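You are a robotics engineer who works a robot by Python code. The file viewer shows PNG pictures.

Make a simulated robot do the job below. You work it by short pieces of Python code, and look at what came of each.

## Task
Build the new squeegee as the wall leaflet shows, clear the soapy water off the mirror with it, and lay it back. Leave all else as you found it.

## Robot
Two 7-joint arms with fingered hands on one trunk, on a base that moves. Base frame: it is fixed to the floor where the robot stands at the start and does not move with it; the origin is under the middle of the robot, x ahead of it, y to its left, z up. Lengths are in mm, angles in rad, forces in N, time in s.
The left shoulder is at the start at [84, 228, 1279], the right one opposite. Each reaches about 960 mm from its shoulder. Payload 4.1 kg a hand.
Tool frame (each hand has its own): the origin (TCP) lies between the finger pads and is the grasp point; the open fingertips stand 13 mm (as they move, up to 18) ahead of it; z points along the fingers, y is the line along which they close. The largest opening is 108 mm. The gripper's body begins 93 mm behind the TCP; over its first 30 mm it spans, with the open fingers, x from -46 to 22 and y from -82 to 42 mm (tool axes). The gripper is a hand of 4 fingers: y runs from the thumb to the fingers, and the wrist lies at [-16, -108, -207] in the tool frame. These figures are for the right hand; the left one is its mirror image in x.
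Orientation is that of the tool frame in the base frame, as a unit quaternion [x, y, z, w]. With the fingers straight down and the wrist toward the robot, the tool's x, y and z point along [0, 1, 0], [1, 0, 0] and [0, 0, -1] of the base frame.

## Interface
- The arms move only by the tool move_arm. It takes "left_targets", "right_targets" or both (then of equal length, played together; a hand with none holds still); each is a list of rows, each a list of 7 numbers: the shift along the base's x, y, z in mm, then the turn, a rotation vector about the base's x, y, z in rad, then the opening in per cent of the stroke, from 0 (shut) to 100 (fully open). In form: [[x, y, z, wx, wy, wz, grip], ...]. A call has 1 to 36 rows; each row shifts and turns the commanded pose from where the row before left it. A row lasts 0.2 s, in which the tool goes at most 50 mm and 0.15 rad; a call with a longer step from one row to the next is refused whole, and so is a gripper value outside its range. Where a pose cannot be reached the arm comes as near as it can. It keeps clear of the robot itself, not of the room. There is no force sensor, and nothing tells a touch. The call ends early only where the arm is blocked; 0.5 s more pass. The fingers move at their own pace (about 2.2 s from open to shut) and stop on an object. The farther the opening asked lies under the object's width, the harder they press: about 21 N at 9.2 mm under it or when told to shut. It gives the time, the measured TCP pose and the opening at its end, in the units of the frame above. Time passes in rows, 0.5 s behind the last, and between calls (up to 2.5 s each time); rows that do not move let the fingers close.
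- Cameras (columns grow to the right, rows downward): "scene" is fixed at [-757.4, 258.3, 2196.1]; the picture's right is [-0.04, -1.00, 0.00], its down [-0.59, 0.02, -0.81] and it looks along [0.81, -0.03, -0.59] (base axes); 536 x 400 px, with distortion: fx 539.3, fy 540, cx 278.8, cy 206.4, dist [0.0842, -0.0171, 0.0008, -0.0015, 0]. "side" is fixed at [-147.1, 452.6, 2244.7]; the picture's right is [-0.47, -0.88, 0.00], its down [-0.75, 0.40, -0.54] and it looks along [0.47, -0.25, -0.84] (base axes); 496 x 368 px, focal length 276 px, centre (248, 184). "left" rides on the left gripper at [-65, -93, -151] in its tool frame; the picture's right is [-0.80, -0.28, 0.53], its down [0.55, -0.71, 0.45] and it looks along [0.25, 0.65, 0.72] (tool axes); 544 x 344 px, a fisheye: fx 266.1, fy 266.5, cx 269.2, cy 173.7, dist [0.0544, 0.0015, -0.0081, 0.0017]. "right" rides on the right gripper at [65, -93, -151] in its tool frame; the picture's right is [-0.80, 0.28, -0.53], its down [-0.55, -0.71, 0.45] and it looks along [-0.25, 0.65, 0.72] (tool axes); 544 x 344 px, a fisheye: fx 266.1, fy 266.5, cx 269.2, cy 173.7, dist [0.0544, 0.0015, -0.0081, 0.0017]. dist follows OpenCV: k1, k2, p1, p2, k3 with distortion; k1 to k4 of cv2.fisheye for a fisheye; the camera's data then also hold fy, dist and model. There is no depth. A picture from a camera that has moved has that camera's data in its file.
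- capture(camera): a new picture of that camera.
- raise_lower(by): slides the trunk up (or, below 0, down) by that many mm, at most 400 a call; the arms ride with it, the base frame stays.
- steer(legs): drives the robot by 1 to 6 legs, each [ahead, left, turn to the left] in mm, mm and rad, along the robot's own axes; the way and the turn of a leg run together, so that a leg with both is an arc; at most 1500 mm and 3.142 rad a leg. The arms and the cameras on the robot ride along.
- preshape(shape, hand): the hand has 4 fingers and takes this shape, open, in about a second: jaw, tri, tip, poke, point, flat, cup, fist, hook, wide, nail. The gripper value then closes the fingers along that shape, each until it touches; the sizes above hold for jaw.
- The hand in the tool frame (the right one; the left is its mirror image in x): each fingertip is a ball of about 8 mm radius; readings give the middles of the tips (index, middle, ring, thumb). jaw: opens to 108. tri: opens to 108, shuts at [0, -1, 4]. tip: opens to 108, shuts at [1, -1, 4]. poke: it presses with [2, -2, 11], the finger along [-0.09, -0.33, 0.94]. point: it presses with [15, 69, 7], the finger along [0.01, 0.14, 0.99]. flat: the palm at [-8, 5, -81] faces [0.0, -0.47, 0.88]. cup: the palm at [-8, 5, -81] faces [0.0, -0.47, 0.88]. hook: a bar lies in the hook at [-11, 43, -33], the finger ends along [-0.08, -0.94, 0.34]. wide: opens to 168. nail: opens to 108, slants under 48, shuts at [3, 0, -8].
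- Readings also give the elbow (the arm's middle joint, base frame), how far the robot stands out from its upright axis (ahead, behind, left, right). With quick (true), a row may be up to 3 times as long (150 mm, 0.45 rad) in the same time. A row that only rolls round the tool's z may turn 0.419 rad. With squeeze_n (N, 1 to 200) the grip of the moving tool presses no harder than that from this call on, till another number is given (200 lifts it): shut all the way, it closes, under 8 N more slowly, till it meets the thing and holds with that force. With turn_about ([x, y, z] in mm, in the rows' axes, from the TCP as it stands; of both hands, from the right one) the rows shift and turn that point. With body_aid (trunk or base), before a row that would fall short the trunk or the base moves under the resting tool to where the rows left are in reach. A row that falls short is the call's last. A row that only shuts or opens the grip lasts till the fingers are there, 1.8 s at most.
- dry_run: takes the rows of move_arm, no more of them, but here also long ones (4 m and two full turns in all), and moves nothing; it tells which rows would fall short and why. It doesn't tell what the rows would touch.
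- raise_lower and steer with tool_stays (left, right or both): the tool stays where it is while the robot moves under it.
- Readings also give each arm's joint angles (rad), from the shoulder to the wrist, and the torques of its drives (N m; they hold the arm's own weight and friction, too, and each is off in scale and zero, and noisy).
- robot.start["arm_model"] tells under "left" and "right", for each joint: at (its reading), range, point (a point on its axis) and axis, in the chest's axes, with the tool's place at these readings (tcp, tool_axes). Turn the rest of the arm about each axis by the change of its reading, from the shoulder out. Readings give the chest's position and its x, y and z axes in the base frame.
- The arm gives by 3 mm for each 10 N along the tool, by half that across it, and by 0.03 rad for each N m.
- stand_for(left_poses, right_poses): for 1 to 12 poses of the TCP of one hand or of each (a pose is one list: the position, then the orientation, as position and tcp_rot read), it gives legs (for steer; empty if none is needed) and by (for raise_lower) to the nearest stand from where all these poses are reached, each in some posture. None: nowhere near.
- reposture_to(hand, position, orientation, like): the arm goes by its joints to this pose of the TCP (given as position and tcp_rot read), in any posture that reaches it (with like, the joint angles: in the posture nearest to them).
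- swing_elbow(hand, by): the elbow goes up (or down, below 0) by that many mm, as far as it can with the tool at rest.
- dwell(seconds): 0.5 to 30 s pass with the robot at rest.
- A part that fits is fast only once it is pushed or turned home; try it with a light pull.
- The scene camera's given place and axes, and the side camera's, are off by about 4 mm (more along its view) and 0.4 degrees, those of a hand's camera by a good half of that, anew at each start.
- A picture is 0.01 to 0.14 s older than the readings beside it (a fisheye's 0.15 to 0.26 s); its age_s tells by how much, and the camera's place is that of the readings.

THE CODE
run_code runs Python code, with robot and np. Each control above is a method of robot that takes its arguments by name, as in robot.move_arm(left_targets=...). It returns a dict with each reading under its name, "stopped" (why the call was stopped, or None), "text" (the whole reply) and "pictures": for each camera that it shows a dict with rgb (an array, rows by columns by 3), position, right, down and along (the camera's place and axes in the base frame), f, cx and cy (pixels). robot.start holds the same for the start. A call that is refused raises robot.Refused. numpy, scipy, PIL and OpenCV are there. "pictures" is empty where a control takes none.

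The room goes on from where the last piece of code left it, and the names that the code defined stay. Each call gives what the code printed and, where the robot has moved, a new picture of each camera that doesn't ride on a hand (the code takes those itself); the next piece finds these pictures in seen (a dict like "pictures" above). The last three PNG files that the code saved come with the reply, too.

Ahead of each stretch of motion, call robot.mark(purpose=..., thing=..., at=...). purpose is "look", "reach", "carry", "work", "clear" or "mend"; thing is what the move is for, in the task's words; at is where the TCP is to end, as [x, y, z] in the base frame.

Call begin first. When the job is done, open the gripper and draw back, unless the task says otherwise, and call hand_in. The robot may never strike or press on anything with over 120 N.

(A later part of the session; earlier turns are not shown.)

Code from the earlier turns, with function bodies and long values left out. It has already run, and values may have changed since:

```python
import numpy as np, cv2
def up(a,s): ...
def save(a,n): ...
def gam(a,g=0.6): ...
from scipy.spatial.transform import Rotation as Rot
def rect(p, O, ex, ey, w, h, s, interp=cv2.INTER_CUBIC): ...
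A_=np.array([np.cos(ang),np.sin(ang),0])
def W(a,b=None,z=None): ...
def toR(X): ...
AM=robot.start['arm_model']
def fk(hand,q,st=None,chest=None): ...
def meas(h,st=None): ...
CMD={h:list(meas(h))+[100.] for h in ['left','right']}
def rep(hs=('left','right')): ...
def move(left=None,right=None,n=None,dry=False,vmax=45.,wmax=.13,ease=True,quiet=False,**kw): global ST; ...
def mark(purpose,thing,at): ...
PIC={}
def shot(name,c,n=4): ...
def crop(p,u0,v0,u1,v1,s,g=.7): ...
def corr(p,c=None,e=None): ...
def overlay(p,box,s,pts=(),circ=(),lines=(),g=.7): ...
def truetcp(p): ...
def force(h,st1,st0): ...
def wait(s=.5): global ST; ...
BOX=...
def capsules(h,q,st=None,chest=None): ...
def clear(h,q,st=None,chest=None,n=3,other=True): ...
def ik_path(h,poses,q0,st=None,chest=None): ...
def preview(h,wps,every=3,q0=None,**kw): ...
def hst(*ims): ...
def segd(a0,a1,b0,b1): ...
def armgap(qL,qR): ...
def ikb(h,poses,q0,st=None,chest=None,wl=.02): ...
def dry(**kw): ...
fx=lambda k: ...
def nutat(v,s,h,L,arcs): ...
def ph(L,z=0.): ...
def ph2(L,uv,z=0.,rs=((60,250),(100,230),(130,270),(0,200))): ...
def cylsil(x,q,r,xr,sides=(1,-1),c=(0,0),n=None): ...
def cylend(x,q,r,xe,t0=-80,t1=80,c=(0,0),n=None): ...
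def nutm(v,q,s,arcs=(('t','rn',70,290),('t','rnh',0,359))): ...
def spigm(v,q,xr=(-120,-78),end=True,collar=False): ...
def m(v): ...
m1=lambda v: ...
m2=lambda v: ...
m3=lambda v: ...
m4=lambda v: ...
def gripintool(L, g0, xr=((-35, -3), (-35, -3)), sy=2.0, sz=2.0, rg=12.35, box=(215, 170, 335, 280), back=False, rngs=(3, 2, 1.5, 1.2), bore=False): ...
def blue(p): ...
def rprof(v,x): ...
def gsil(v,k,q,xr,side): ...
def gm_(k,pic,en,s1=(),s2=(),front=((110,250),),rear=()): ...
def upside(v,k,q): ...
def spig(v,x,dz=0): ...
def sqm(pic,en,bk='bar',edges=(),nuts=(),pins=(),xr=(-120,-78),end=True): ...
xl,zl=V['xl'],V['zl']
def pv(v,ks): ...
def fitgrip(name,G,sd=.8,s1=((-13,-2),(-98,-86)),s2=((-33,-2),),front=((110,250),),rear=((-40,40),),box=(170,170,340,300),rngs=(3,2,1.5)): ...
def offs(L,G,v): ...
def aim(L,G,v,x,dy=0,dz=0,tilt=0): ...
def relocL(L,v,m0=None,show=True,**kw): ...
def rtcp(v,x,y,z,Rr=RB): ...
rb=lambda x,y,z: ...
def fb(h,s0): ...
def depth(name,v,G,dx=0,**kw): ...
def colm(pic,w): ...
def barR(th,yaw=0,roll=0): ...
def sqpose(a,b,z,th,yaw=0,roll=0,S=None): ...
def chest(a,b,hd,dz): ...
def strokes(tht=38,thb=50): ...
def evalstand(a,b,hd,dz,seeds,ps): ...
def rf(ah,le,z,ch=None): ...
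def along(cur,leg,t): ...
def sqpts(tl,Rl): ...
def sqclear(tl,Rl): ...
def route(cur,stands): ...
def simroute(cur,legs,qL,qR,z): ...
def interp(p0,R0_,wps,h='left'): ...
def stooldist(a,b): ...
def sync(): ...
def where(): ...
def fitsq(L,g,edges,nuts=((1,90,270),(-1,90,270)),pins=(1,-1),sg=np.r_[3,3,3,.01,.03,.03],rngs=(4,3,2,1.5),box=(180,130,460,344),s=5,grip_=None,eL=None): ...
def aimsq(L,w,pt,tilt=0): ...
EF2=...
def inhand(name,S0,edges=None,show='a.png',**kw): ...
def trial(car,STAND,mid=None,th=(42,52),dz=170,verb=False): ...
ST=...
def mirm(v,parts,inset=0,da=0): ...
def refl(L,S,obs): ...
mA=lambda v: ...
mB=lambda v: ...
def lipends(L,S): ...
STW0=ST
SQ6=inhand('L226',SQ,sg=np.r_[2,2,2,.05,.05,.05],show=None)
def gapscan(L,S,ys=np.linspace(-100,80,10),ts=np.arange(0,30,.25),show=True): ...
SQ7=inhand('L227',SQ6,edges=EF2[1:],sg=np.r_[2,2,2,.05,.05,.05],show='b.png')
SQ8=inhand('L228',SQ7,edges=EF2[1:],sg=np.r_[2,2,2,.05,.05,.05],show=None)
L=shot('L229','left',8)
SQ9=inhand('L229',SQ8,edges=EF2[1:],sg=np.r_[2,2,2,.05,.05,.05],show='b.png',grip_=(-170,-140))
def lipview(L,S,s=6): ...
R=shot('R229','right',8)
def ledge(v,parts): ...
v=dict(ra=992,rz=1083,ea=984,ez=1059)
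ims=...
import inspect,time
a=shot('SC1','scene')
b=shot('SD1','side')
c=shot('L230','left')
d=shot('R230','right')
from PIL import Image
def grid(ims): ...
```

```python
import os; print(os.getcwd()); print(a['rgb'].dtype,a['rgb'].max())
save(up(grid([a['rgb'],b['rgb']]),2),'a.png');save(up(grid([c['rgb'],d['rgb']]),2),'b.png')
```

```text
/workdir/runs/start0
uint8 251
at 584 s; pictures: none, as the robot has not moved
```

View /workdir/runs/start0/a.png

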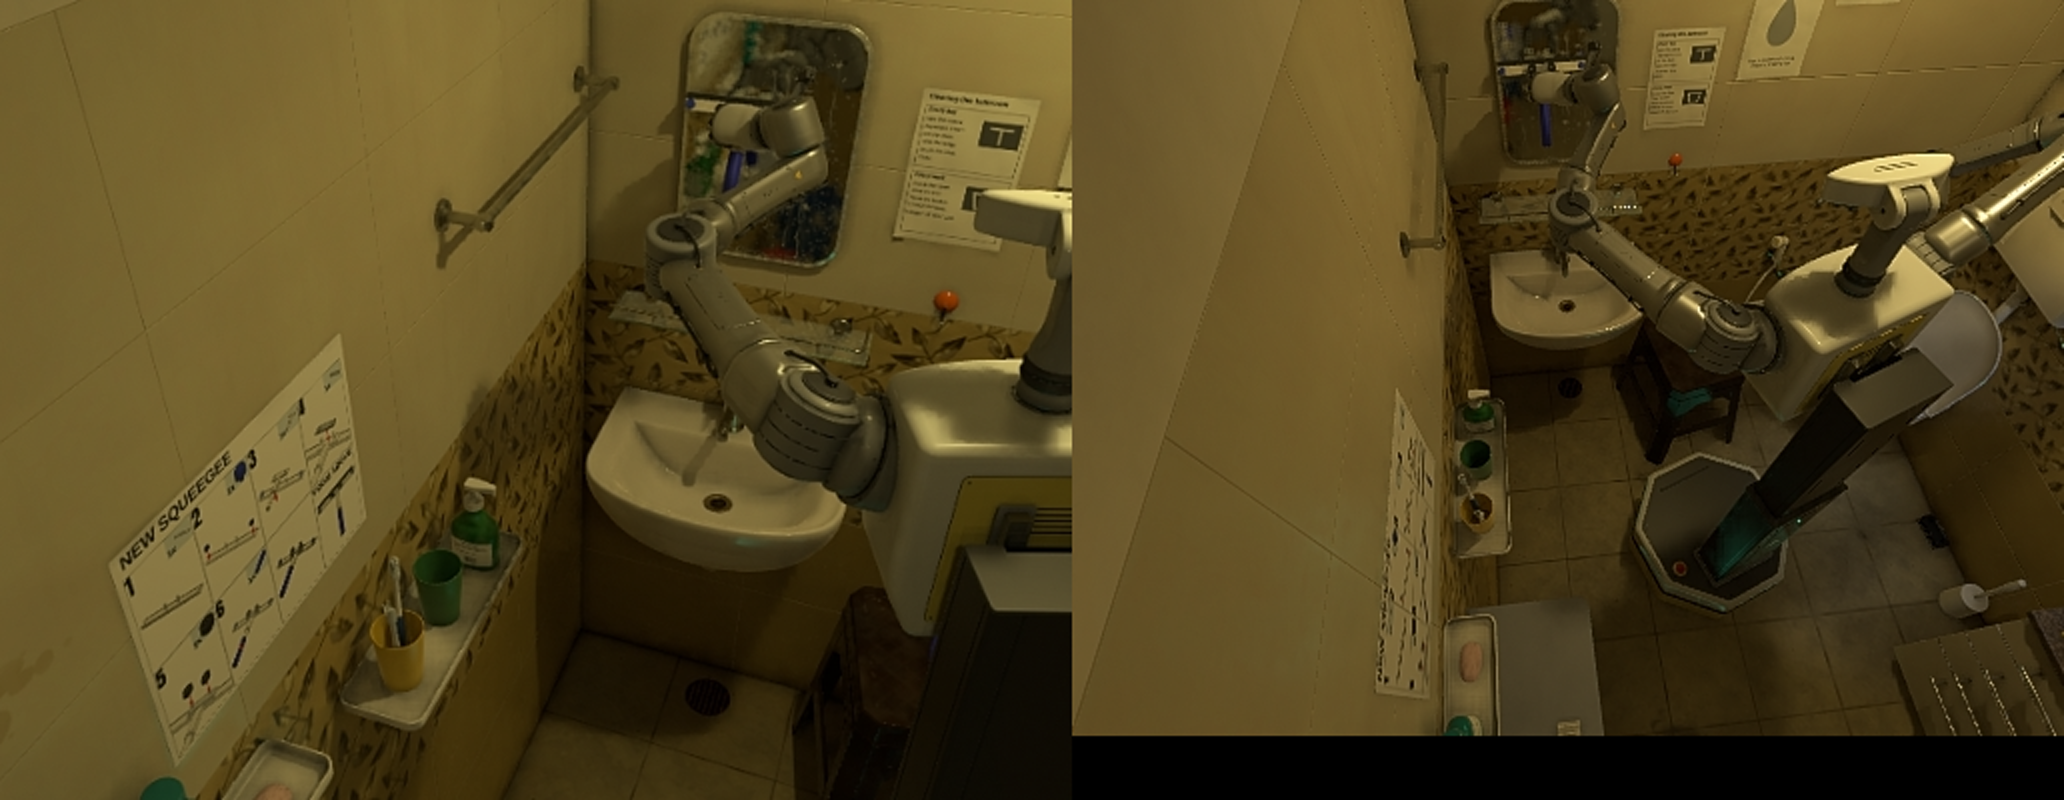

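View /workdir/runs/start0/b.png

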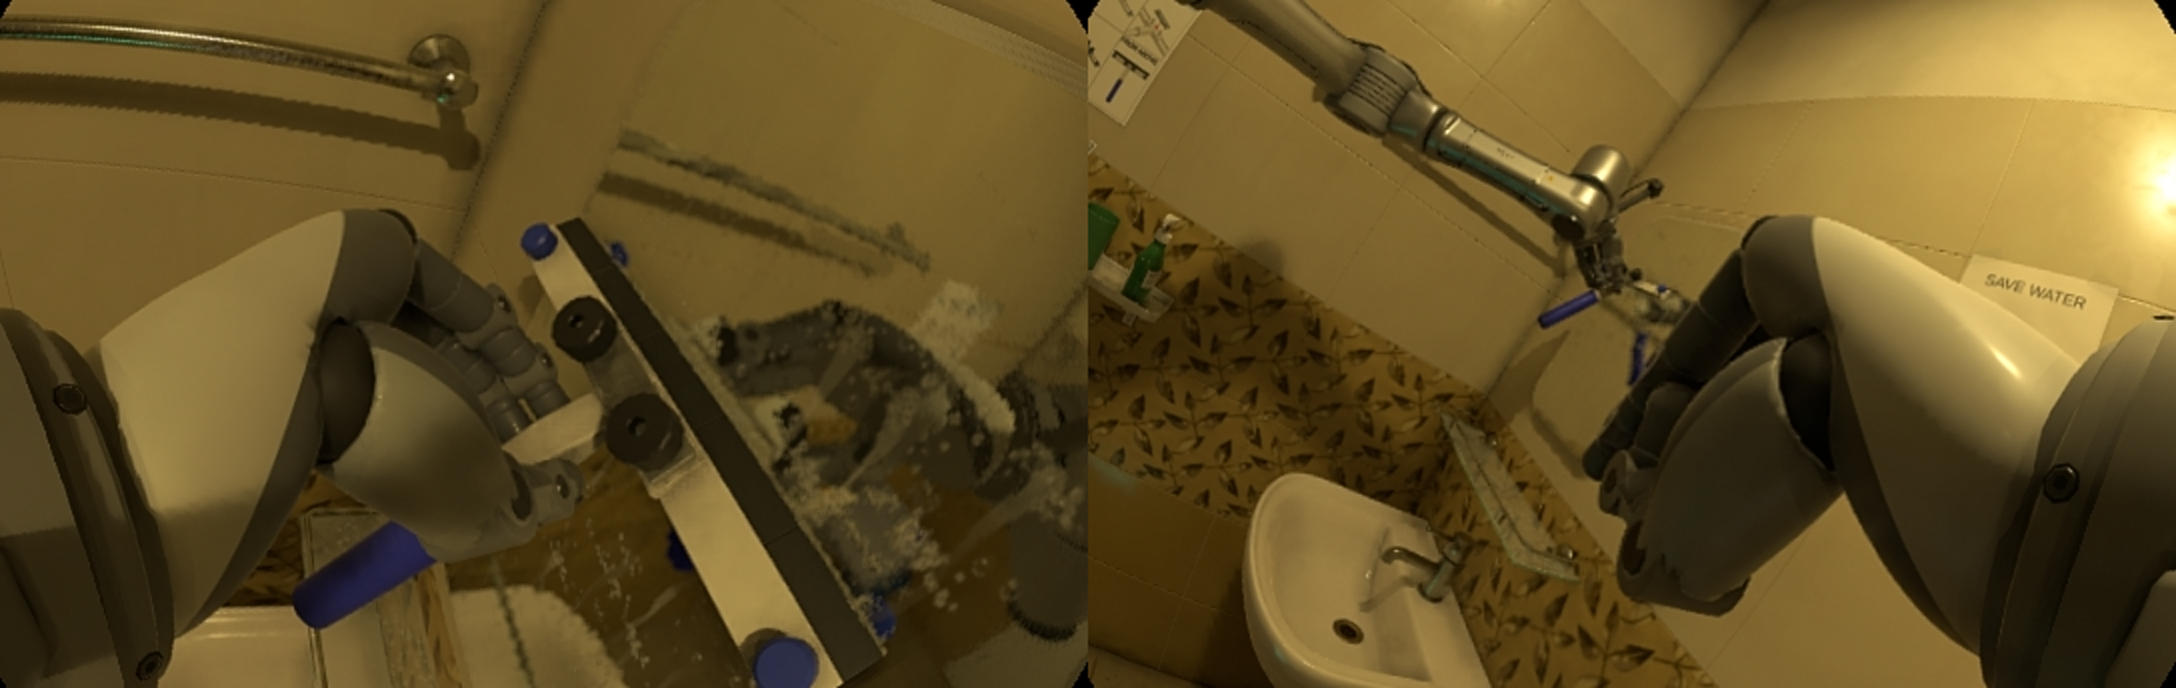

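```python
print(np.array(AM['right']['range']).round(2).tolist());print(np.array(AM['left']['range']).round(2).tolist())
np.set_printoptions(precision=3,suppress=True)
print(SQ9)
for h in('left','right'):
    print(h,toR(fk(h,ST[h+'_joint angles'])[2]).round() if False else [toR(x).round().tolist() for x in fk(h,ST[h+'_joint angles'])[2]])
```

```text
[[-1.15, 2.97], [-0.4, 2.57], [-2.57, 2.57], [0.03, 2.51], [-2.86, 2.86], [-2.01, 2.01], [-3.0, 3.0]]
[[-1.15, 2.97], [-0.4, 2.57], [-2.57, 2.57], [0.03, 2.51], [-2.86, 2.86], [-2.01, 2.01], [-3.0, 3.0]]
(array([-34.585,   5.051,   8.129]), array([[-0.998,  0.062,  0.011],
       [ 0.062,  0.998,  0.026],
       [-0.009,  0.027, -1.   ]]))
left [[240.0, -39.0, 1419.0], [237.0, 32.0, 1438.0], [321.0, 110.0, 1443.0], [538.0, 269.0, 1459.0], [647.0, 250.0, 1470.0], [854.0, 178.0, 1549.0], [891.0, 212.0, 1528.0]]
right [[355.0, -350.0, 1419.0], [384.0, -418.0, 1419.0], [409.0, -504.0, 1490.0], [495.0, -711.0, 1641.0], [574.0, -691.0, 1567.0], [638.0, -586.0, 1368.0], [657.0, -534.0, 1365.0]]
at 584 s; pictures: none, as the robot has not moved
```

```python
def mkSQR(phi,xi=-112,h=(22.6,-57)):
    w=np.array([0,-108-h[0],-207-h[1]]);w/=np.linalg.norm(w)
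    z=Rot.from_rotvec([np.radians(phi),0,0]).apply(w);x=np.array([1.,0,0]);y=np.cross(z,x)
    return np.array([9-xi,*h])-4.5*z,np.stack([x,y,z],1)
limR_=np.array(AM['right']['range'])
def marg(q): return np.minimum(q-limR_[:,0],limR_[:,1]-q).min()
def strokeposes(S,b,ths=((1626,38),(1520,40),(1400,44),(1280,50),(1188,60))):
    return [sqpose(1084,b,z,t,0,0,S) for z,t in ths]
rng=np.random.default_rng(0)
def seeds(h,pose,ch,n=25):
    sols=[]
    for i in range(n):
        q0=rng.uniform(limR_[:,0],limR_[:,1])
        q,e=ik_path(h,[pose]*3,q0,chest=ch)[-1]
        if e<2e-3:
            q,e=ikb(h,[pose]*3,q,chest=ch)[-1]
            if not any(np.abs(q-s).max()<.9 for s in sols): sols.append(q)
    return sols
t0=time.time()
for phi in(-80,):
  S=mkSQR(phi)
  for st_ in [(229,-216,20),(229,-216,45),(229,-100,45),(260,0,45),(280,60,30)]:
    ch=chest(*st_,1419-1244)
    print('phi',phi,st_,'stool',round(stooldist(*st_[:2])))
    ps=strokeposes(S,295)
    for q in seeds('right',ps[0],ch,15):
        o=ikb('right',ps+strokeposes(S,205)[::-1],q,chest=ch)
        print('  ',q.round(2),'err %.3f marg %.2f'%(max(e for _,e in o),min(marg(x) for x,_ in o)),min(clear('right',x,chest=ch,n=1)[0] for x,_ in o),'elbow',toR(fk('right',q,chest=ch)[2][3]).round())
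print(time.time()-t0)
```

```text
phi -80 (229, -216, 20) stool 378
phi -80 (229, -216, 45) stool 378
   [ 1.35  0.04  0.66  1.17  0.58 -1.26  1.52] err 0.000 marg 0.31 (13, 'palm', 'glass') elbow [ 677.  -15. 1358.]
   [ 1.54  0.9  -1.48  1.13  0.37  0.19 -2.66] err 0.000 marg 0.28 (13, 'palm', 'glass') elbow [ 821. -214. 1490.]
   [ 1.51  0.91 -1.2   1.28  1.73 -0.19  2.16] err 0.000 marg 0.24 (13, 'palm', 'glass') elbow [ 823. -218. 1490.]
   [ 1.32  0.1   0.89  0.91 -2.51  1.2  -1.97] err 0.000 marg 0.31 (13, 'palm', 'glass') elbow [ 701.  -36. 1351.]
   [ 2.01  0.09  2.22  0.93 -0.49 -1.25  0.71] err 0.000 marg 0.33 (13, 'palm', 'glass') elbow [ 633.   -2. 1572.]
   [ 1.93 -0.    2.35  1.13  2.75  1.33 -2.69] err 0.047 marg 0.00 (8, 'palm', 'glass') elbow [ 619.   20. 1527.]
   [ 1.24  0.6  -0.38  0.82 -1.41  0.67 -1.73] err 0.000 marg 0.50 (11, 'wrist', 'glass') elbow [ 797. -154. 1378.]
   [ 1.91  0.84 -1.95  0.91 -2.52 -0.39  0.64] err 0.000 marg 0.35 (13, 'palm', 'glass') elbow [ 779. -180. 1597.]
phi -80 (229, -100, 45) stool 366
   [ 1.54  1.24 -1.44  1.64  1.37  0.02  2.66] err 0.001 marg 0.30 (13, 'palm', 'glass') elbow [ 829. -223. 1523.]
   [ 1.02  0.37  0.25  1.58  0.96 -1.24  1.91] err 0.000 marg 0.51 (13, 'palm', 'glass') elbow [ 756.  -25. 1274.]
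   [ 2.09  0.12  2.22  1.3  -0.54 -1.58  0.58] err 0.000 marg 0.12 (13, 'palm', 'glass') elbow [ 623.  105. 1605.]
   [ 1.66  1.24 -1.45  1.55  2.52 -0.1   1.58] err 0.000 marg 0.35 (13, 'palm', 'glass') elbow [ 822. -217. 1554.]
   [ 1.95  1.17 -1.94  1.29 -2.48 -0.35  0.5 ] err 0.000 marg 0.33 (13, 'palm', 'glass') elbow [ 798. -186. 1615.]
   [ 1.98  0.    2.31  1.51  2.73  1.68 -2.77] err 0.044 marg 0.00 (10, 'palm', 'glass') elbow [ 612.  134. 1547.]
phi -80 (260, 0, 45) stool 354
   [ 0.99  0.27  0.73  1.55 -2.19  1.58 -1.6 ] err 0.000 marg 0.33 (6, 'wrist', 'glass') elbow [ 769.   82. 1250.]
   [ 2.03  1.45 -1.98  1.61 -2.52 -0.3   0.47] err 0.000 marg 0.25 (13, 'palm', 'glass') elbow [ 815. -194. 1617.]
   [ 1.18  1.47 -1.02  1.93  1.3  -0.11  2.66] err 0.002 marg 0.01 (13, 'palm', 'glass') elbow [ 847. -226. 1486.]
   [ 2.21  0.2   2.28  1.59 -0.71 -1.78  0.4 ] err 0.006 marg 0.00 (12, 'palm', 'glass') elbow [ 650.  178. 1653.]
   [ 1.19  1.45 -1.15  1.75  0.08  0.13 -2.45] err 0.000 marg 0.32 (13, 'palm', 'glass') elbow [ 850. -221. 1480.]
   [ 1.67  1.52 -1.48  1.87  2.52 -0.05  1.61] err 0.002 marg 0.06 (13, 'palm', 'glass') elbow [ 830. -219. 1564.]
   [ 1.03  0.18  0.61  1.89  0.85 -1.69  1.85] err 0.000 marg 0.32 (13, 'palm', 'glass') elbow [ 745.  117. 1254.]
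   [-0.92  2.44  0.75  1.8   1.66  0.44  2.65] err 0.342 marg 0.00 (68, 'palm', 'mirror') elbow [ 782. -182. 1634.]
phi -80 (280, 60, 30) stool 360
   [ 2.24 -0.04  2.31  1.57 -0.6  -1.85  0.49] err 0.001 marg 0.00 (13, 'palm', 'glass') elbow [ 645.  197. 1626.]
   [ 0.95  0.62 -0.08  1.46 -1.6   0.98 -1.43] err 0.000 marg 0.68 (4, 'wrist', 'glass') elbow [ 827.  -91. 1286.]
   [ 1.07  0.01  0.47  1.85  0.9  -1.66  1.85] err 0.000 marg 0.31 (13, 'palm', 'glass') elbow [ 742.  107. 1256.]
   [ 2.16  1.12 -2.22  1.5  -2.07 -0.55  0.18] err 0.000 marg 0.32 (13, 'palm', 'glass') elbow [ 782. -154. 1664.]
   [ 1.91  1.25 -1.89  1.9   1.59  0.28  2.56] err 0.000 marg 0.21 (13, 'palm', 'glass') elbow [ 803. -203. 1605.]
18.32698082923889
at 584 s; pictures: none, as the robot has not moved
```

```python
mark('mend','squeegee: take a firm hold of its grip with the right hand',meas('right')[0])
ST=robot.preshape(shape='hook',hand='right');CMD['right'][2]=100
print(ST['right_fingertips'],ST['right_finger_gap'],ST['right_shape'])
wait(.5)
print(ST['right_fingertips'],ST['right_finger_gap'],ST['right_shape'])
d=shot('R231','right');e=shot('SD2','side')
save(hst(up(gam(d['rgb'],.7) if 'g' in str(inspect.signature(gam)) else gam(d['rgb']),2.5)),'a.png')
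```

```text
[[9.9, 53.0, -12.1], [-10.5, 40.7, -9.4], [-29.7, 35.3, -14.9], [13.2, 47.1, -25.4]] 40.0 hook
[[9.4, 54.3, -12.4], [-11.3, 39.7, -11.2], [-30.4, 34.3, -18.2], [12.7, 47.1, -24.9]] 40.0 hook
at 586 s; pictures: scene, side, a.png
```

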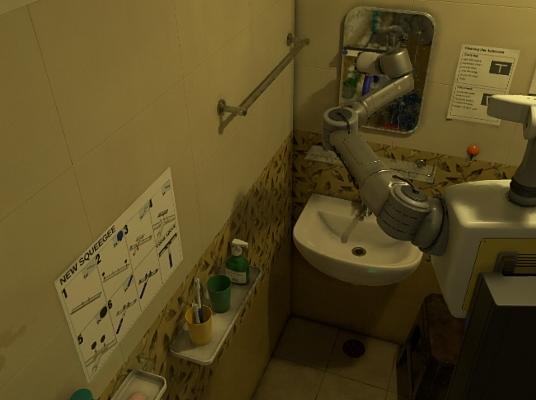

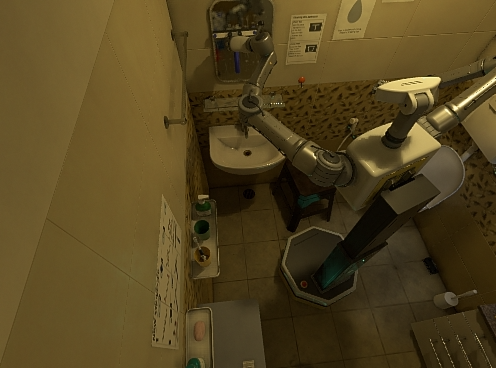

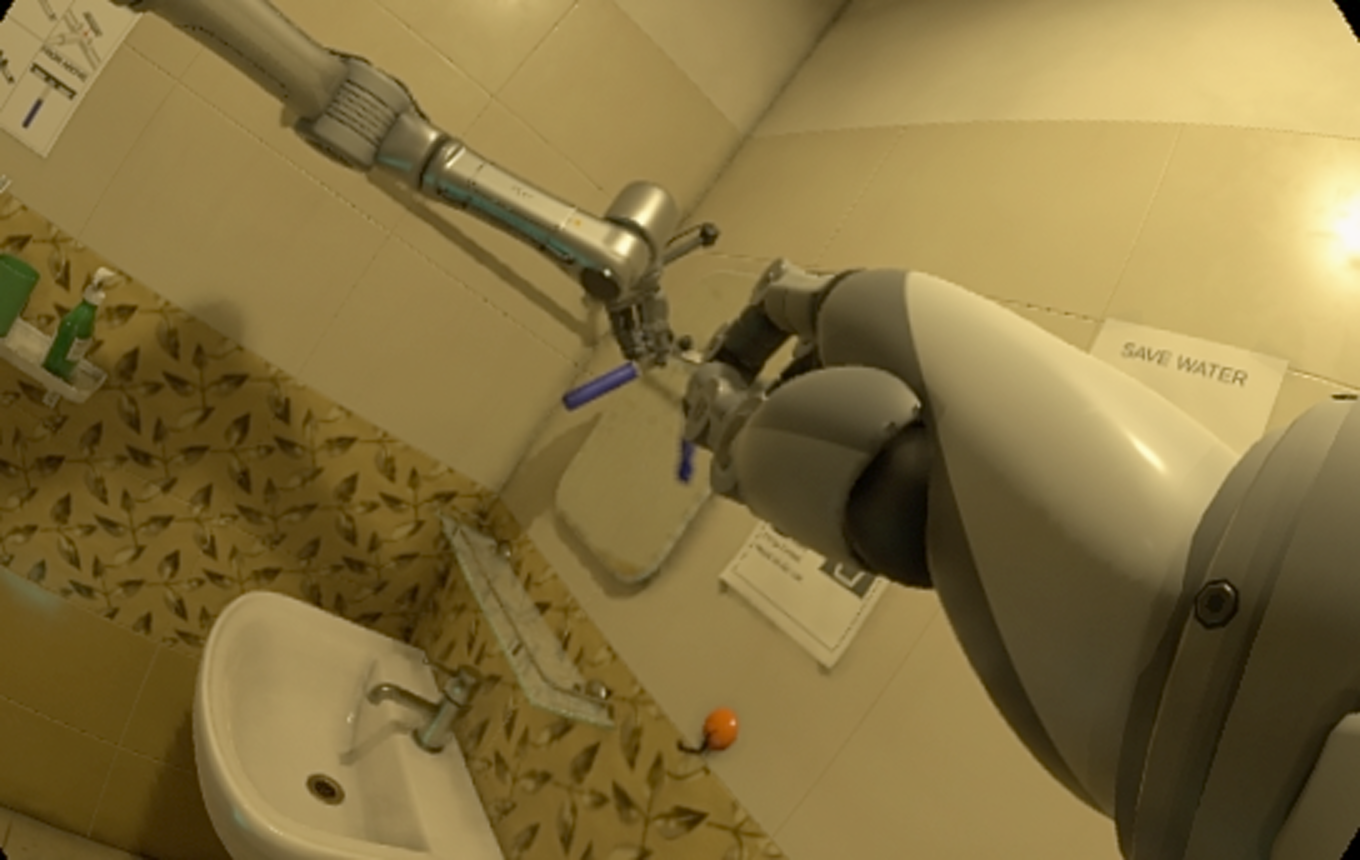

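```python
HC=(12,-53)
qseed=np.array([1.1,.6,-.2,1.2,-1.5,.8,-1.6])
def evalstand(st_,dz,phi,ths=((1626,38),(1520,40),(1400,44),(1280,52),(1188,62))):
    S=mkSQR(phi,h=HC);ch=chest(*st_,dz-1244)
    ps=strokeposes(S,295,ths)+strokeposes(S,205,ths)[::-1]
    q=ikb('right',[ps[0]]*3,qseed,chest=ch)[-1][0];o=ikb('right',ps,q,chest=ch)
    print(phi,st_,dz,'stool',round(stooldist(*st_[:2])),'err %.3f marg %.2f'%(max(e for _,e in o),min(marg(x) for x,_ in o)),min(clear('right',x,chest=ch,n=1)[0] for x,_ in o),'q4 min %.2f q6 min %.2f'%(min(x[3] for x,_ in o),min(abs(x[5]) for x,_ in o)),q.round(2))
    return o
for phi in(-80,-70):
  for st_ in[(229,-216,45),(229,-150,45),(240,-100,40),(240,-100,50),(250,-30,35)]:
    for dz in(1419,):
        o=evalstand(st_,dz,phi)
```

```text
Traceback (most recent call last):
  File "code274", line 12, in <module>
    o=evalstand(st_,dz,phi)
  File "code274", line 4, in evalstand
    S=mkSQR(phi,h=HC);ch=chest(*st_,dz-1244)
  File "code272", line 2, in mkSQR
    w=np.array([0,-108-h[0],-207-h[1]]);w/=np.linalg.norm(w)
                                        ^^^^^^^^^^^^^^^^^^^^
numpy._core._exceptions._UFuncOutputCastingError: Cannot cast ufunc 'divide' output from dtype('float64') to dtype('int64') with casting rule 'same_kind'
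at 586 s; pictures: none, as the robot has not moved
```

```python
HC=(12.,-53.)
def mkSQR(phi,xi=-112.,h=HC):
    w=np.array([0.,-108-h[0],-207-h[1]]);w/=np.linalg.norm(w)
    z=Rot.from_rotvec([np.radians(phi),0,0]).apply(w);x=np.array([1.,0,0]);y=np.cross(z,x)
    return np.array([9.-xi,*h])-4.5*z,np.stack([x,y,z],1)
for phi in(-80,-70):
  for st_ in[(229,-216,45),(229,-150,45),(240,-100,40),(240,-100,50),(250,-30,35)]:
    for dz in(1419,):
        o=evalstand(st_,dz,phi)
```

```text
-80 (229, -216, 45) 1419 stool 378 err 0.000 marg 0.49 (9, 'palm', 'glass') q4 min 0.53 q6 min 0.61 [ 1.24  0.56 -0.26  0.8  -1.6   0.72 -1.68]
-80 (229, -150, 45) 1419 stool 368 err 0.000 marg 0.70 (7, 'wrist', 'glass') q4 min 0.83 q6 min 0.64 [ 1.11  0.68 -0.24  1.04 -1.61  0.77 -1.54]
-80 (240, -100, 40) 1419 stool 355 err 0.000 marg 0.69 (5, 'wrist', 'glass') q4 min 0.94 q6 min 0.66 [ 1.1   0.66 -0.25  1.14 -1.61  0.79 -1.5 ]
-80 (240, -100, 50) 1419 stool 355 err 0.000 marg 0.83 (2, 'wrist', 'glass') q4 min 1.12 q6 min 0.64 [ 0.92  0.88 -0.13  1.3  -1.62  0.8  -1.39]
-80 (250, -30, 35) 1419 stool 355 err 0.000 marg 0.72 (5, 'wrist', 'glass') q4 min 1.07 q6 min 0.70 [ 1.05  0.68 -0.25  1.26 -1.58  0.83 -1.47]
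-70 (229, -216, 45) 1419 stool 378 err 0.000 marg 0.63 (4, 'wrist', 'glass') q4 min 0.67 q6 min 0.50 [ 1.28  0.62 -0.36  0.88 -1.86  0.73 -1.33]
-70 (229, -150, 45) 1419 stool 368 err 0.000 marg 0.80 (2, 'wrist', 'glass') q4 min 0.94 q6 min 0.54 [ 1.15  0.74 -0.3   1.11 -1.88  0.8  -1.23]
-70 (240, -100, 40) 1419 stool 355 err 0.000 marg 0.80 (1, 'wrist', 'glass') q4 min 1.04 q6 min 0.56 [ 1.14  0.72 -0.31  1.21 -1.87  0.83 -1.2 ]
-70 (240, -100, 50) 1419 stool 355 err 0.000 marg 0.92 (-2, 'wrist', 'glass') q4 min 1.22 q6 min 0.55 [ 0.96  0.93 -0.17  1.37 -1.88  0.88 -1.11]
-70 (250, -30, 35) 1419 stool 355 err 0.000 marg 0.83 (2, 'wrist', 'glass') q4 min 1.17 q6 min 0.61 [ 1.1   0.73 -0.3   1.33 -1.82  0.87 -1.18]
at 586 s; pictures: none, as the robot has not moved
```

```python
SQR=mkSQR(-80)
def handover(lip,th,yaw,stand,verbose=True):
    pl,Rl=sqpose(*lip,th,yaw,0,SQ9);pr,Rr=sqpose(*lip,th,yaw,0,SQR)
    ps=interp(CMD['left'][0],CMD['left'][1],[(CMD['left'][0]-40*A_,None,0),(pl,Rl,0)])
    o=ik_path('left',ps,ST['left_joint angles']);q=o[-1][0]
    print('left after retreat',q.round(2),min(clear('left',x,n=1)[0] for x,_ in o[2:]),'elbow',toR(fk('left',q)[2][3]).round())
    c0=np.array([229,-216,20.2]);c1=np.array(stand,float);qR=np.array(ST['right_joint angles'])
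    for t in np.linspace(.2,1,5):
        ch=chest(*(c0+t*(c1-c0)),1418-1244);q,e=ik_path('left',[(pl,Rl)]*2,q,chest=ch)[-1]
        cl=capsules('left',q,chest=ch);cr=capsules('right',qR,chest=ch)
        g=sorted([(round(segd(a[0],a[1],b[0],b[1])-a[2]-b[2]),i,j) for i,a in cl.items() for j,b in cr.items()])[0]
        print('  ',q.round(2),'%.3f'%e,clear('left',q,chest=ch,n=1),clear('right',qR,chest=ch,n=1),g,'elbow',toR(fk('left',q,chest=ch)[2][3]).round())
    qr,e=ikb('right',[(pr,Rr)]*4,qseed,chest=ch)[-1]
    cr=capsules('right',qr,chest=ch)
    g=sorted([(round(segd(a[0],a[1],b[0],b[1])-a[2]-b[2]),i,j) for i,a in cl.items() for j,b in cr.items()])[:4]
    print('right',qr.round(2),'%.3f'%e,clear('right',qr,chest=ch,n=1),g,'elbow',toR(fk('right',qr,chest=ch)[2][3]).round())
    return q,qr,ch
handover((880,270,1480),36,0,(229,-150,45));
handover((860,240,1450),36,0,(229,-150,45));
```

```text
left after retreat [ 1.32  1.09 -1.05  2.08  0.54 -1.7   2.63] (64, 'elbow', 'rail') elbow [ 412.  373. 1453.]
   [ 1.38  0.93 -1.1   2.    0.52 -1.71  2.62] 0.001 [(64, 'elbow', 'rail')] [(297, 'elbow', 'lid')] (434, 'wrist', 'palm') elbow [ 412.  372. 1451.]
   [ 1.44  0.79 -1.13  1.93  0.51 -1.7   2.62] 0.001 [(66, 'elbow', 'rail')] [(296, 'wrist', 'fwall')] (383, 'wrist', 'palm') elbow [ 410.  370. 1452.]
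   [ 1.49  0.66 -1.16  1.86  0.51 -1.68  2.62] 0.001 [(71, 'elbow', 'rail')] [(271, 'wrist', 'fwall')] (332, 'wrist', 'palm') elbow [ 405.  366. 1455.]
   [ 1.54  0.53 -1.18  1.78  0.51 -1.65  2.61] 0.001 [(78, 'elbow', 'rail')] [(251, 'wrist', 'fwall')] (280, 'wrist', 'palm') elbow [ 399.  360. 1458.]
   [ 1.59  0.41 -1.2   1.71  0.51 -1.62  2.61] 0.001 [(88, 'elbow', 'rail')] [(235, 'wrist', 'fwall')] (229, 'wrist', 'palm') elbow [ 392.  353. 1462.]
right [ 0.63  0.42 -0.1   1.81 -2.27  0.86 -1.11] 0.000 [(205, 'fore2', 'glass')] [(59, 'wrist', 'wrist'), (63, 'fore2', 'wrist'), (64, 'flange', 'cam'), (72, 'palm', 'cam')] elbow [ 719. -174. 1161.]
left after retreat [ 1.27  1.06 -1.08  2.19  0.49 -1.79  2.71] (64, 'elbow', 'rail') elbow [ 416.  372. 1436.]
   [ 1.34  0.9  -1.12  2.1   0.48 -1.79  2.7 ] 0.001 [(65, 'elbow', 'rail')] [(297, 'elbow', 'lid')] (409, 'wrist', 'palm') elbow [ 416.  370. 1433.]
   [ 1.4   0.77 -1.16  2.03  0.47 -1.78  2.69] 0.000 [(67, 'elbow', 'rail')] [(296, 'wrist', 'fwall')] (359, 'wrist', 'palm') elbow [ 413.  368. 1434.]
   [ 1.45  0.64 -1.18  1.96  0.46 -1.76  2.69] 0.000 [(72, 'elbow', 'rail')] [(271, 'wrist', 'fwall')] (308, 'wrist', 'palm') elbow [ 408.  364. 1436.]
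   [ 1.5   0.51 -1.21  1.89  0.46 -1.74  2.69] 0.000 [(78, 'elbow', 'rail')] [(251, 'wrist', 'fwall')] (258, 'wrist', 'palm') elbow [ 402.  359. 1439.]
   [ 1.55  0.39 -1.23  1.81  0.47 -1.7   2.69] 0.000 [(87, 'elbow', 'rail')] [(235, 'wrist', 'fwall')] (207, 'wrist', 'palm') elbow [ 394.  352. 1443.]
right [ 0.51  0.39 -0.08  1.91 -2.28  0.86 -1.14] 0.000 [(216, 'fore2', 'glass')] [(63, 'wrist', 'wrist'), (64, 'flange', 'cam'), (67, 'fore2', 'wrist'), (72, 'palm', 'cam')] elbow [ 692. -201. 1129.]
at 586 s; pictures: none, as the robot has not moved
```

```python
q,qr,ch=handover((940,285,1480),36,0,(229,-150,45))
pl,Rl=sqpose(940,285,1480,36,0,0,SQ9)
mark('mend','squeegee: draw it off the mirror to hand it over',pl)
r=move(left=[(CMD['left'][0]-30*A_,None,0),(pl,Rl,0)],vmax=30)
print(clear('left',ST['left_joint angles']),toR(np.array(ST['left_elbow'])).round())
wait(.5);shot('L232','left');SQ10=inhand('L232',SQ9,show='a.png');print(SQ10)
x,y,h=ST['robot x, y, heading'];legs=route((x,y,h),[(229,-150,45)]);print(legs)
```

```text
left after retreat [ 1.36  0.99 -1.09  1.85  0.52 -1.59  2.57] (80, 'elbow', 'rail') elbow [ 446.  354. 1452.]
   [ 1.42  0.84 -1.13  1.76  0.51 -1.58  2.56] 0.000 [(83, 'elbow', 'rail')] [(297, 'elbow', 'lid')] (441, 'wrist', 'palm') elbow [ 443.  350. 1452.]
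   [ 1.48  0.7  -1.16  1.68  0.5  -1.56  2.56] 0.000 [(87, 'elbow', 'rail')] [(296, 'wrist', 'fwall')] (388, 'wrist', 'palm') elbow [ 440.  346. 1454.]
   [ 1.53  0.56 -1.18  1.6   0.5  -1.54  2.55] 0.000 [(94, 'elbow', 'rail')] [(271, 'wrist', 'fwall')] (334, 'wrist', 'palm') elbow [ 435.  340. 1457.]
   [ 1.58  0.43 -1.2   1.51  0.51 -1.5   2.55] 0.000 [(103, 'elbow', 'rail')] [(251, 'wrist', 'fwall')] (279, 'wrist', 'palm') elbow [ 429.  331. 1461.]
   [ 1.63  0.3  -1.22  1.43  0.51 -1.46  2.55] 0.000 [(115, 'elbow', 'rail')] [(235, 'wrist', 'fwall')] (225, 'wrist', 'palm') elbow [ 422.  321. 1466.]
right [ 0.71  0.53 -0.17  1.59 -2.07  0.71 -1.23] 0.000 [(150, 'wrist', 'mirror')] [(54, 'wrist', 'wrist'), (59, 'fore2', 'wrist'), (64, 'flange', 'cam'), (72, 'palm', 'cam')] elbow [ 753. -181. 1197.]
rows 7 clock 588.1
left pos [ 894.153  282.663 1444.8  ] err [-0.196  0.782  1.865] rot err mrad [-2.323 -0.503  4.758] gap 18.0 elbow [ 441.504  352.978 1453.1  ] q [1.354, 0.995, -1.073, 1.862, 0.515, -1.607, 2.56]
   tips [[-8.5, 15.8, 4.1], [10.0, 15.2, 4.6], [26.6, 13.9, 0.8], [-0.2, -12.4, 3.0]] tq [24.01, 6.97, 10.35, -1.06, -1.67, 0.38, 0.04]
[(78, 'elbow', 'rail'), (88, 'upper', 'rail'), (100, 'fore1', 'rail')] [ 442.  353. 1453.]
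bar [921.9, 284.7, 1467.34, -1.04, -52.29, 0.93]; 
in tool [-34.5, 4.9, 9.3] x [-0.997, 0.079, 0.02] y [0.08, 0.996, 0.038]
tips on neck [[-25.1, 12.8, 5.2], [-43.6, 13.7, 4.3], [-60.3, 13.5, 7.8], [-35.7, -14.7, 5.0]] lip [-56.4, 6.3, 16.5]
(array([-34.483,   4.871,   9.301]), array([[-0.997,  0.08 , -0.017],
       [ 0.079,  0.996,  0.039],
       [ 0.02 ,  0.038, -0.999]]))
[[35.91784173424803, 56.35883980907585, 0.43244441095071845]]
at 589 s; pictures: scene, side, a.png
```

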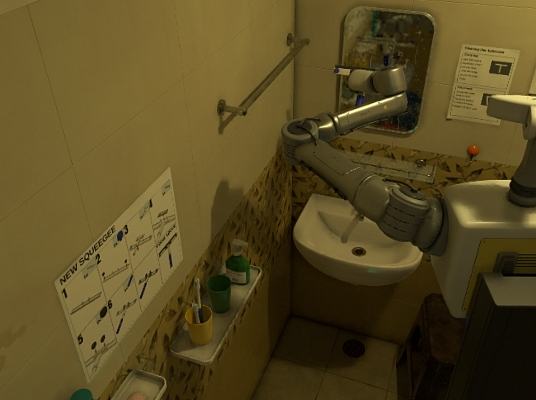

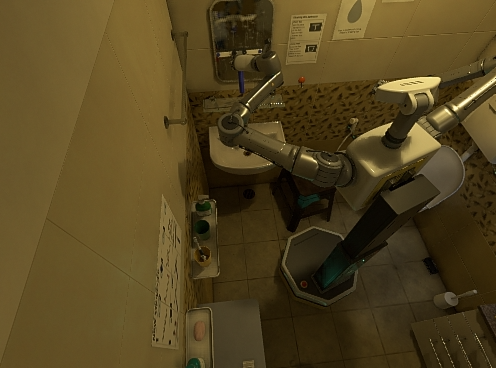

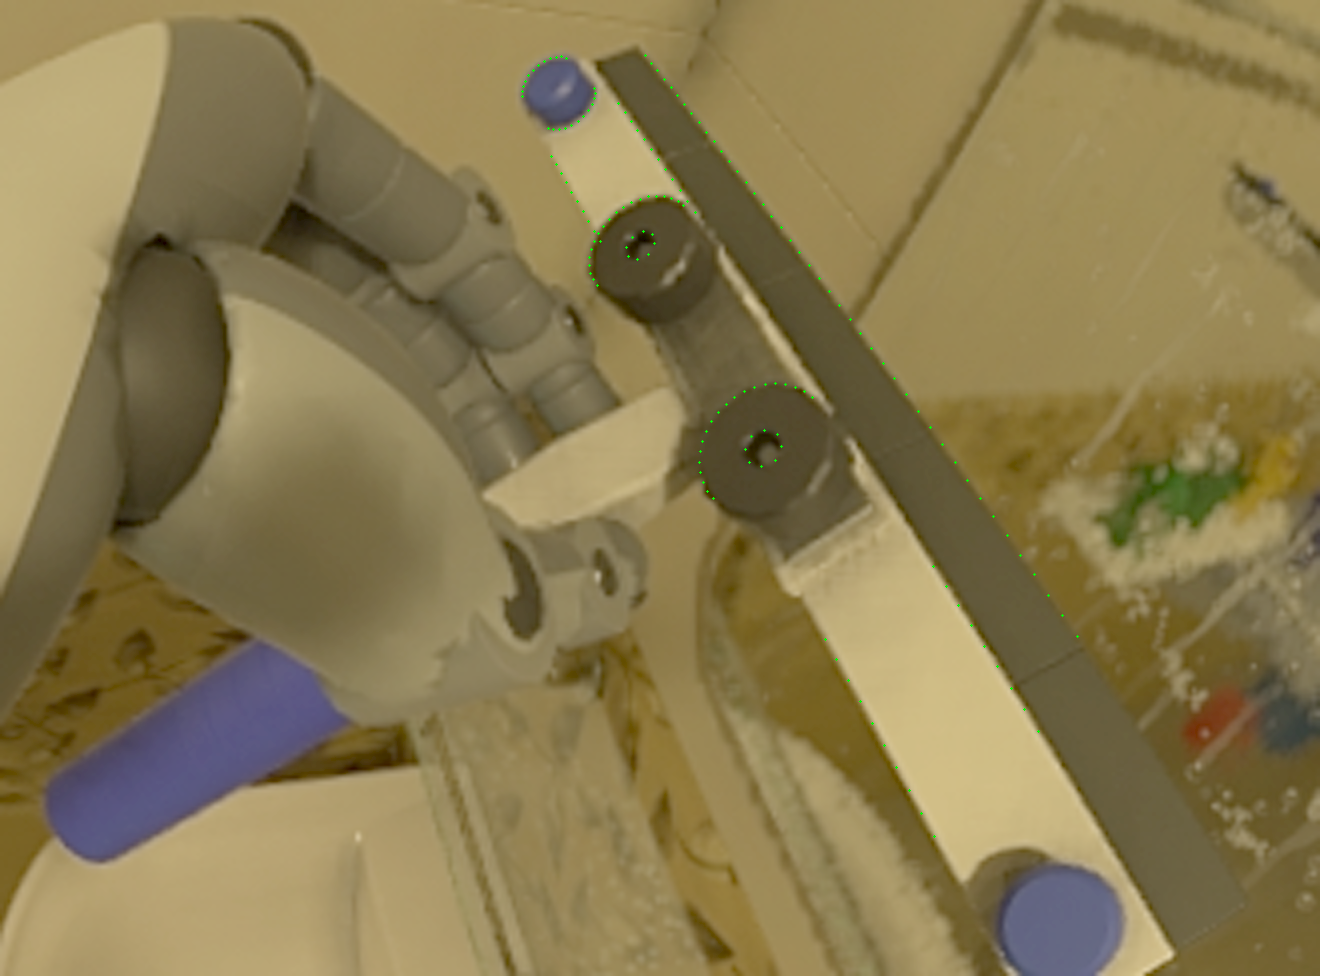

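```python
mark('mend','squeegee: bring the right arm round to its grip',sqpose(940,285,1480,36,0,0,SQR)[0])
ST=robot.steer(legs=[[float(v) for v in legs[0]]],tool_stays='left');print(ST['stopped']);sync();where();rep(['left','right'])
ST=robot.preshape(shape='jaw',hand='right');CMD['right'][2]=100
wait(.5);print(ST['right_fingertips'],ST['right_finger_gap'])
shot('L233','left');shot('R233','right')
save(hst(up(gam(PIC['L233']['rgb']),2),up(gam(PIC['R233']['rgb']),2)),'b.png')
```

```text
None
stand [ 226. -156.] 45.5 chest z 1411.9 [-919.0, 21.0]
left pos [ 890.622  284.669 1444.7  ] err [0. 0. 0.] rot err mrad [0. 0. 0.] gap 18.1 elbow [ 416.874  325.087 1464.9  ] q [1.639, 0.326, -1.203, 1.468, 0.525, -1.491, 2.545]
   tips [[-8.5, 15.8, 4.1], [10.0, 15.2, 4.6], [26.6, 13.9, 0.8], [-0.2, -12.4, 3.0]] tq [25.44, 7.45, 9.76, -1.19, -1.69, 0.33, 0.05]
right pos [ 720.43   -85.734 1315.9  ] err [0. 0. 0.] rot err mrad [0. 0. 0.] gap 40.0 elbow [ 671.915 -486.567 1642.3  ] q [0.173, 2.26, -0.833, 2.274, -2.049, -0.948, -2.672]
   tips [[8.7, 53.6, -12.5], [-10.5, 38.7, -10.7], [-30.4, 34.3, -18.2], [12.3, 45.8, -23.6]] tq [5.91, 14.93, 5.0, -1.3, 0.96, -1.21, 0.09]
[[8.5, 61.1, 4.2], [-10.2, 61.3, 4.0], [-26.9, 62.2, 0.1], [-7.1, -60.4, 1.7]] 107.8
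at 595 s; pictures: scene, side
```

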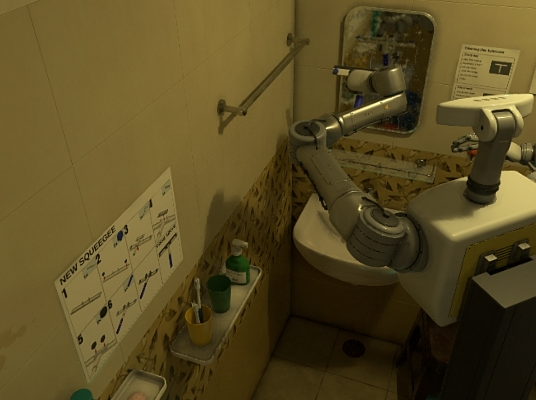

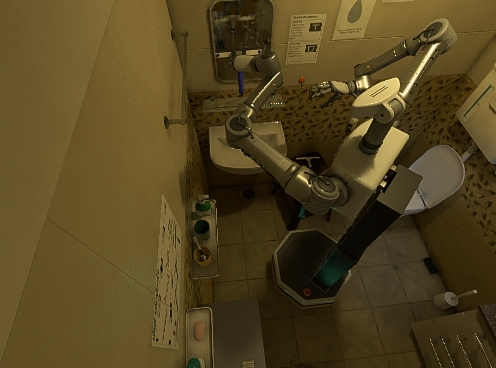

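```python
def barpose(name='L233',S=None):
    L=PIC[name];tp,Rt=truetcp(L);return tp+Rt@S[0],Rt@S[1]
SQ10=inhand('L233',SQ10,show=None)
pb,Rb=barpose('L233',SQ10)
def toolfor(pb,Rb,S): Rt=Rb@S[1].T;return pb-Rt@S[0],Rt
pg,Rg=toolfor(pb,Rb,SQR);pp=pg-Rg[:,2]*125-Rg[:,1]*(-12)
print(toR(pg),toR(pp),[toR(Rg[:,i]) for i in range(3)])
qL=np.array(ST['left_joint angles']);qR=np.array(ST['right_joint angles'])
qp,e=ikb('right',[(pp,Rg)]*4,qseed)[-1];print(qp.round(2),e)
for t in np.linspace(0,1,9):
    q=qR+t*(qp-qR);f=fk('right',q);print(toR(f[0]).round(),toR(f[2][3]).round(),clear('right',q,n=1),armgap(qL,q)[0])
o=ikb('right',interp(pp,Rg,[(pg,Rg,100)],'right'),qp)
for q,e in o: print(q.round(2),armgap(qL,q))
print('cartesian');o=preview('right',[(pp,Rg,100)])
print(dry(right=[(pp,Rg,100)]))
```

```text
bar [918.59, 288.61, 1467.13, -0.86, -52.17, 0.93]; 
in tool [-34.6, 4.9, 9.1] x [-0.997, 0.078, 0.019] y [0.079, 0.996, 0.036]
tips on neck [[-25.3, 13.2, 6.9], [-43.7, 13.7, 4.2], [-60.4, 13.5, 7.7], [-35.7, -14.7, 4.9]] lip [-56.5, 6.3, 16.3]
[ 812.531  327.58  1395.248] [ 867.96   222.363 1354.925] [array([0.613, 0.02 , 0.79 ]), array([ 0.694,  0.463, -0.551]), array([-0.377,  0.886,  0.27 ])]
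[ 0.52  0.74 -0.12  1.65 -1.74  0.66 -1.41] 6.772595304076602e-13
[ 717.  -87. 1317.] [ 672. -487. 1639.] [(232, 'wrist', 'fwall')] (226, 'wrist', 'palm')
[ 751.  -46. 1308.] [ 705. -503. 1580.] [(207, 'wrist', 'fwall')] (204, 'wrist', 'palm')
[ 783.   -2. 1308.] [ 735. -507. 1516.] [(185, 'wrist', 'fwall')] (188, 'wrist', 'palm')
[ 812.   42. 1315.] [ 758. -497. 1452.] [(167, 'wrist', 'fwall')] (181, 'wrist', 'palm')
[ 837.   83. 1327.] [ 776. -474. 1388.] [(152, 'wrist', 'fwall')] (180, 'wrist', 'palm')
[ 857.  121. 1339.] [ 785. -440. 1328.] [(139, 'wrist', 'fwall')] (166, 'wrist', 'cam')
[ 870.  156. 1348.] [ 787. -396. 1273.] [(130, 'wrist', 'fwall')] (158, 'wrist', 'cam')
[ 875.  189. 1354.] [ 780. -344. 1225.] [(124, 'wrist', 'fwall')] (164, 'wrist', 'cam')
[ 868.  222. 1355.] [ 764. -286. 1187.] [(123, 'wrist', 'fwall')] (158, 'wrist', 'flange')
[ 0.6   0.69 -0.16  1.65 -1.87  0.68 -1.29] [(124, 'wrist', 'wrist'), (129, 'fore2', 'wrist')]
[ 0.67  0.64 -0.19  1.64 -1.99  0.7  -1.19] [(87, 'wrist', 'wrist'), (92, 'fore2', 'wrist')]
[ 0.74  0.58 -0.21  1.62 -2.09  0.73 -1.12] [(54, 'wrist', 'wrist'), (58, 'fore2', 'wrist')]
cartesian
0 [0.16, 2.23, -0.79, 2.25, -2.05, -0.92, -2.6] err 0.000 [ 679. -489. 1630.] [(224, 'wrist', 'fwall'), (230, 'fore2', 'fwall'), (304, 'flange', 'fwall')]
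3 [0.12, 2.04, -0.56, 2.16, -2.06, -0.69, -2.18] err 0.000 [ 713. -500. 1572.] [(198, 'wrist', 'fwall'), (204, 'fore2', 'fwall'), (275, 'fore1', 'fwall')]
6 [0.23, 1.77, -0.43, 2.1, -2.29, -0.37, -1.59] err 0.000 [ 747. -504. 1484.] [(185, 'wrist', 'fwall'), (190, 'fore2', 'fwall'), (244, 'palm', 'fwall')]
9 [0.55, 1.62, -0.66, 2.03, -2.42, -0.2, -1.12] err 0.000 [ 779. -469. 1442.] [(172, 'wrist', 'fwall'), (177, 'fore2', 'fwall'), (208, 'palm', 'mirror')]
12 [0.79, 1.5, -0.88, 1.93, -2.37, -0.11, -0.81] err 0.000 [ 806. -422. 1427.] [(154, 'wrist', 'fwall'), (160, 'fore2', 'fwall'), (174, 'palm', 'mirror')]
15 [0.99, 1.39, -1.06, 1.81, -2.25, -0.06, -0.54] err 0.000 [ 826. -372. 1425.] [(137, 'wrist', 'fwall'), (143, 'fore2', 'fwall'), (157, 'palm', 'mirror')]
18 [1.14, 1.32, -1.21, 1.71, -2.14, -0.05, -0.34] err 0.000 [ 836. -332. 1434.] [(126, 'wrist', 'fwall'), (132, 'fore2', 'fwall'), (142, 'wrist', 'mirror')]
every row is in reach
at 595 s; pictures: scene, side
```

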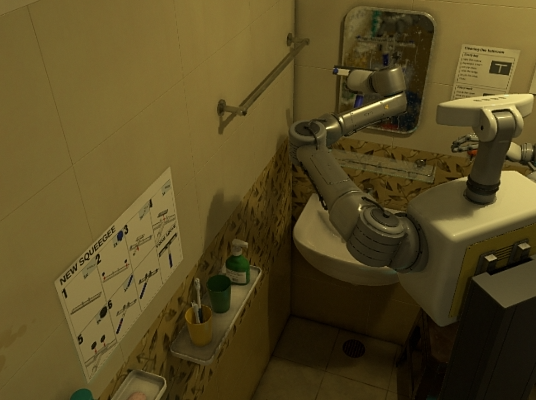

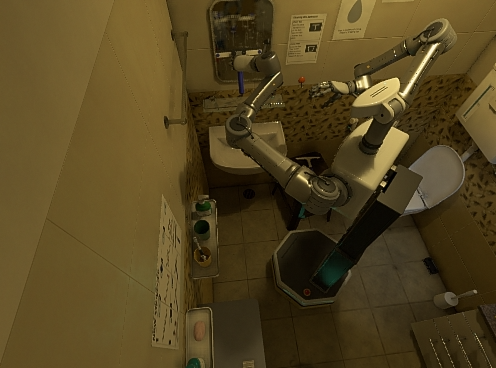

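```python
mark('reach','blue grip of the squeegee',pg)
ST=robot.reposture_to(hand='right',position=[float(v) for v in pp],orientation=[float(v) for v in Rot.from_matrix(Rg).as_quat()],like=[float(v) for v in qp])
print(ST['stopped']);CMD['right']=[pp,Rg,100];rep(['right','left'])
wait(.5);shot('L234','left');shot('R234','right')
save(up(gam(PIC['L234']['rgb']),2.5),'a.png');save(up(gam(PIC['R234']['rgb']),2.5),'b.png')
```

```text
None
right pos [ 866.907  222.544 1354.2  ] err [-1.053  0.181 -0.725] rot err mrad [ 0.492  3.046 -0.243] gap 107.8 elbow [ 834.938 -336.522 1426.5  ] q [1.098, 1.321, -1.141, 1.74, -2.183, -0.016, -0.307]
   tips [[8.5, 61.1, 4.2], [-10.2, 61.3, 4.0], [-26.9, 62.2, 0.1], [-7.1, -60.4, 1.7]] tq [19.46, 10.21, 10.43, 0.06, 0.71, -1.16, -0.1]
left pos [ 890.807  284.745 1444.7  ] err [0.185 0.076 0.   ] rot err mrad [-0.867 -0.225  1.745] gap 17.9 elbow [ 416.874  325.087 1464.9  ] q [1.642, 0.326, -1.201, 1.473, 0.527, -1.496, 2.545]
   tips [[-8.4, 16.3, 2.2], [10.0, 15.2, 4.6], [26.6, 13.9, 0.8], [-0.2, -12.4, 3.0]] tq [25.53, 7.49, 9.67, -1.11, -1.71, 0.35, 0.08]
at 599 s; pictures: scene, side, a.png, b.png
```

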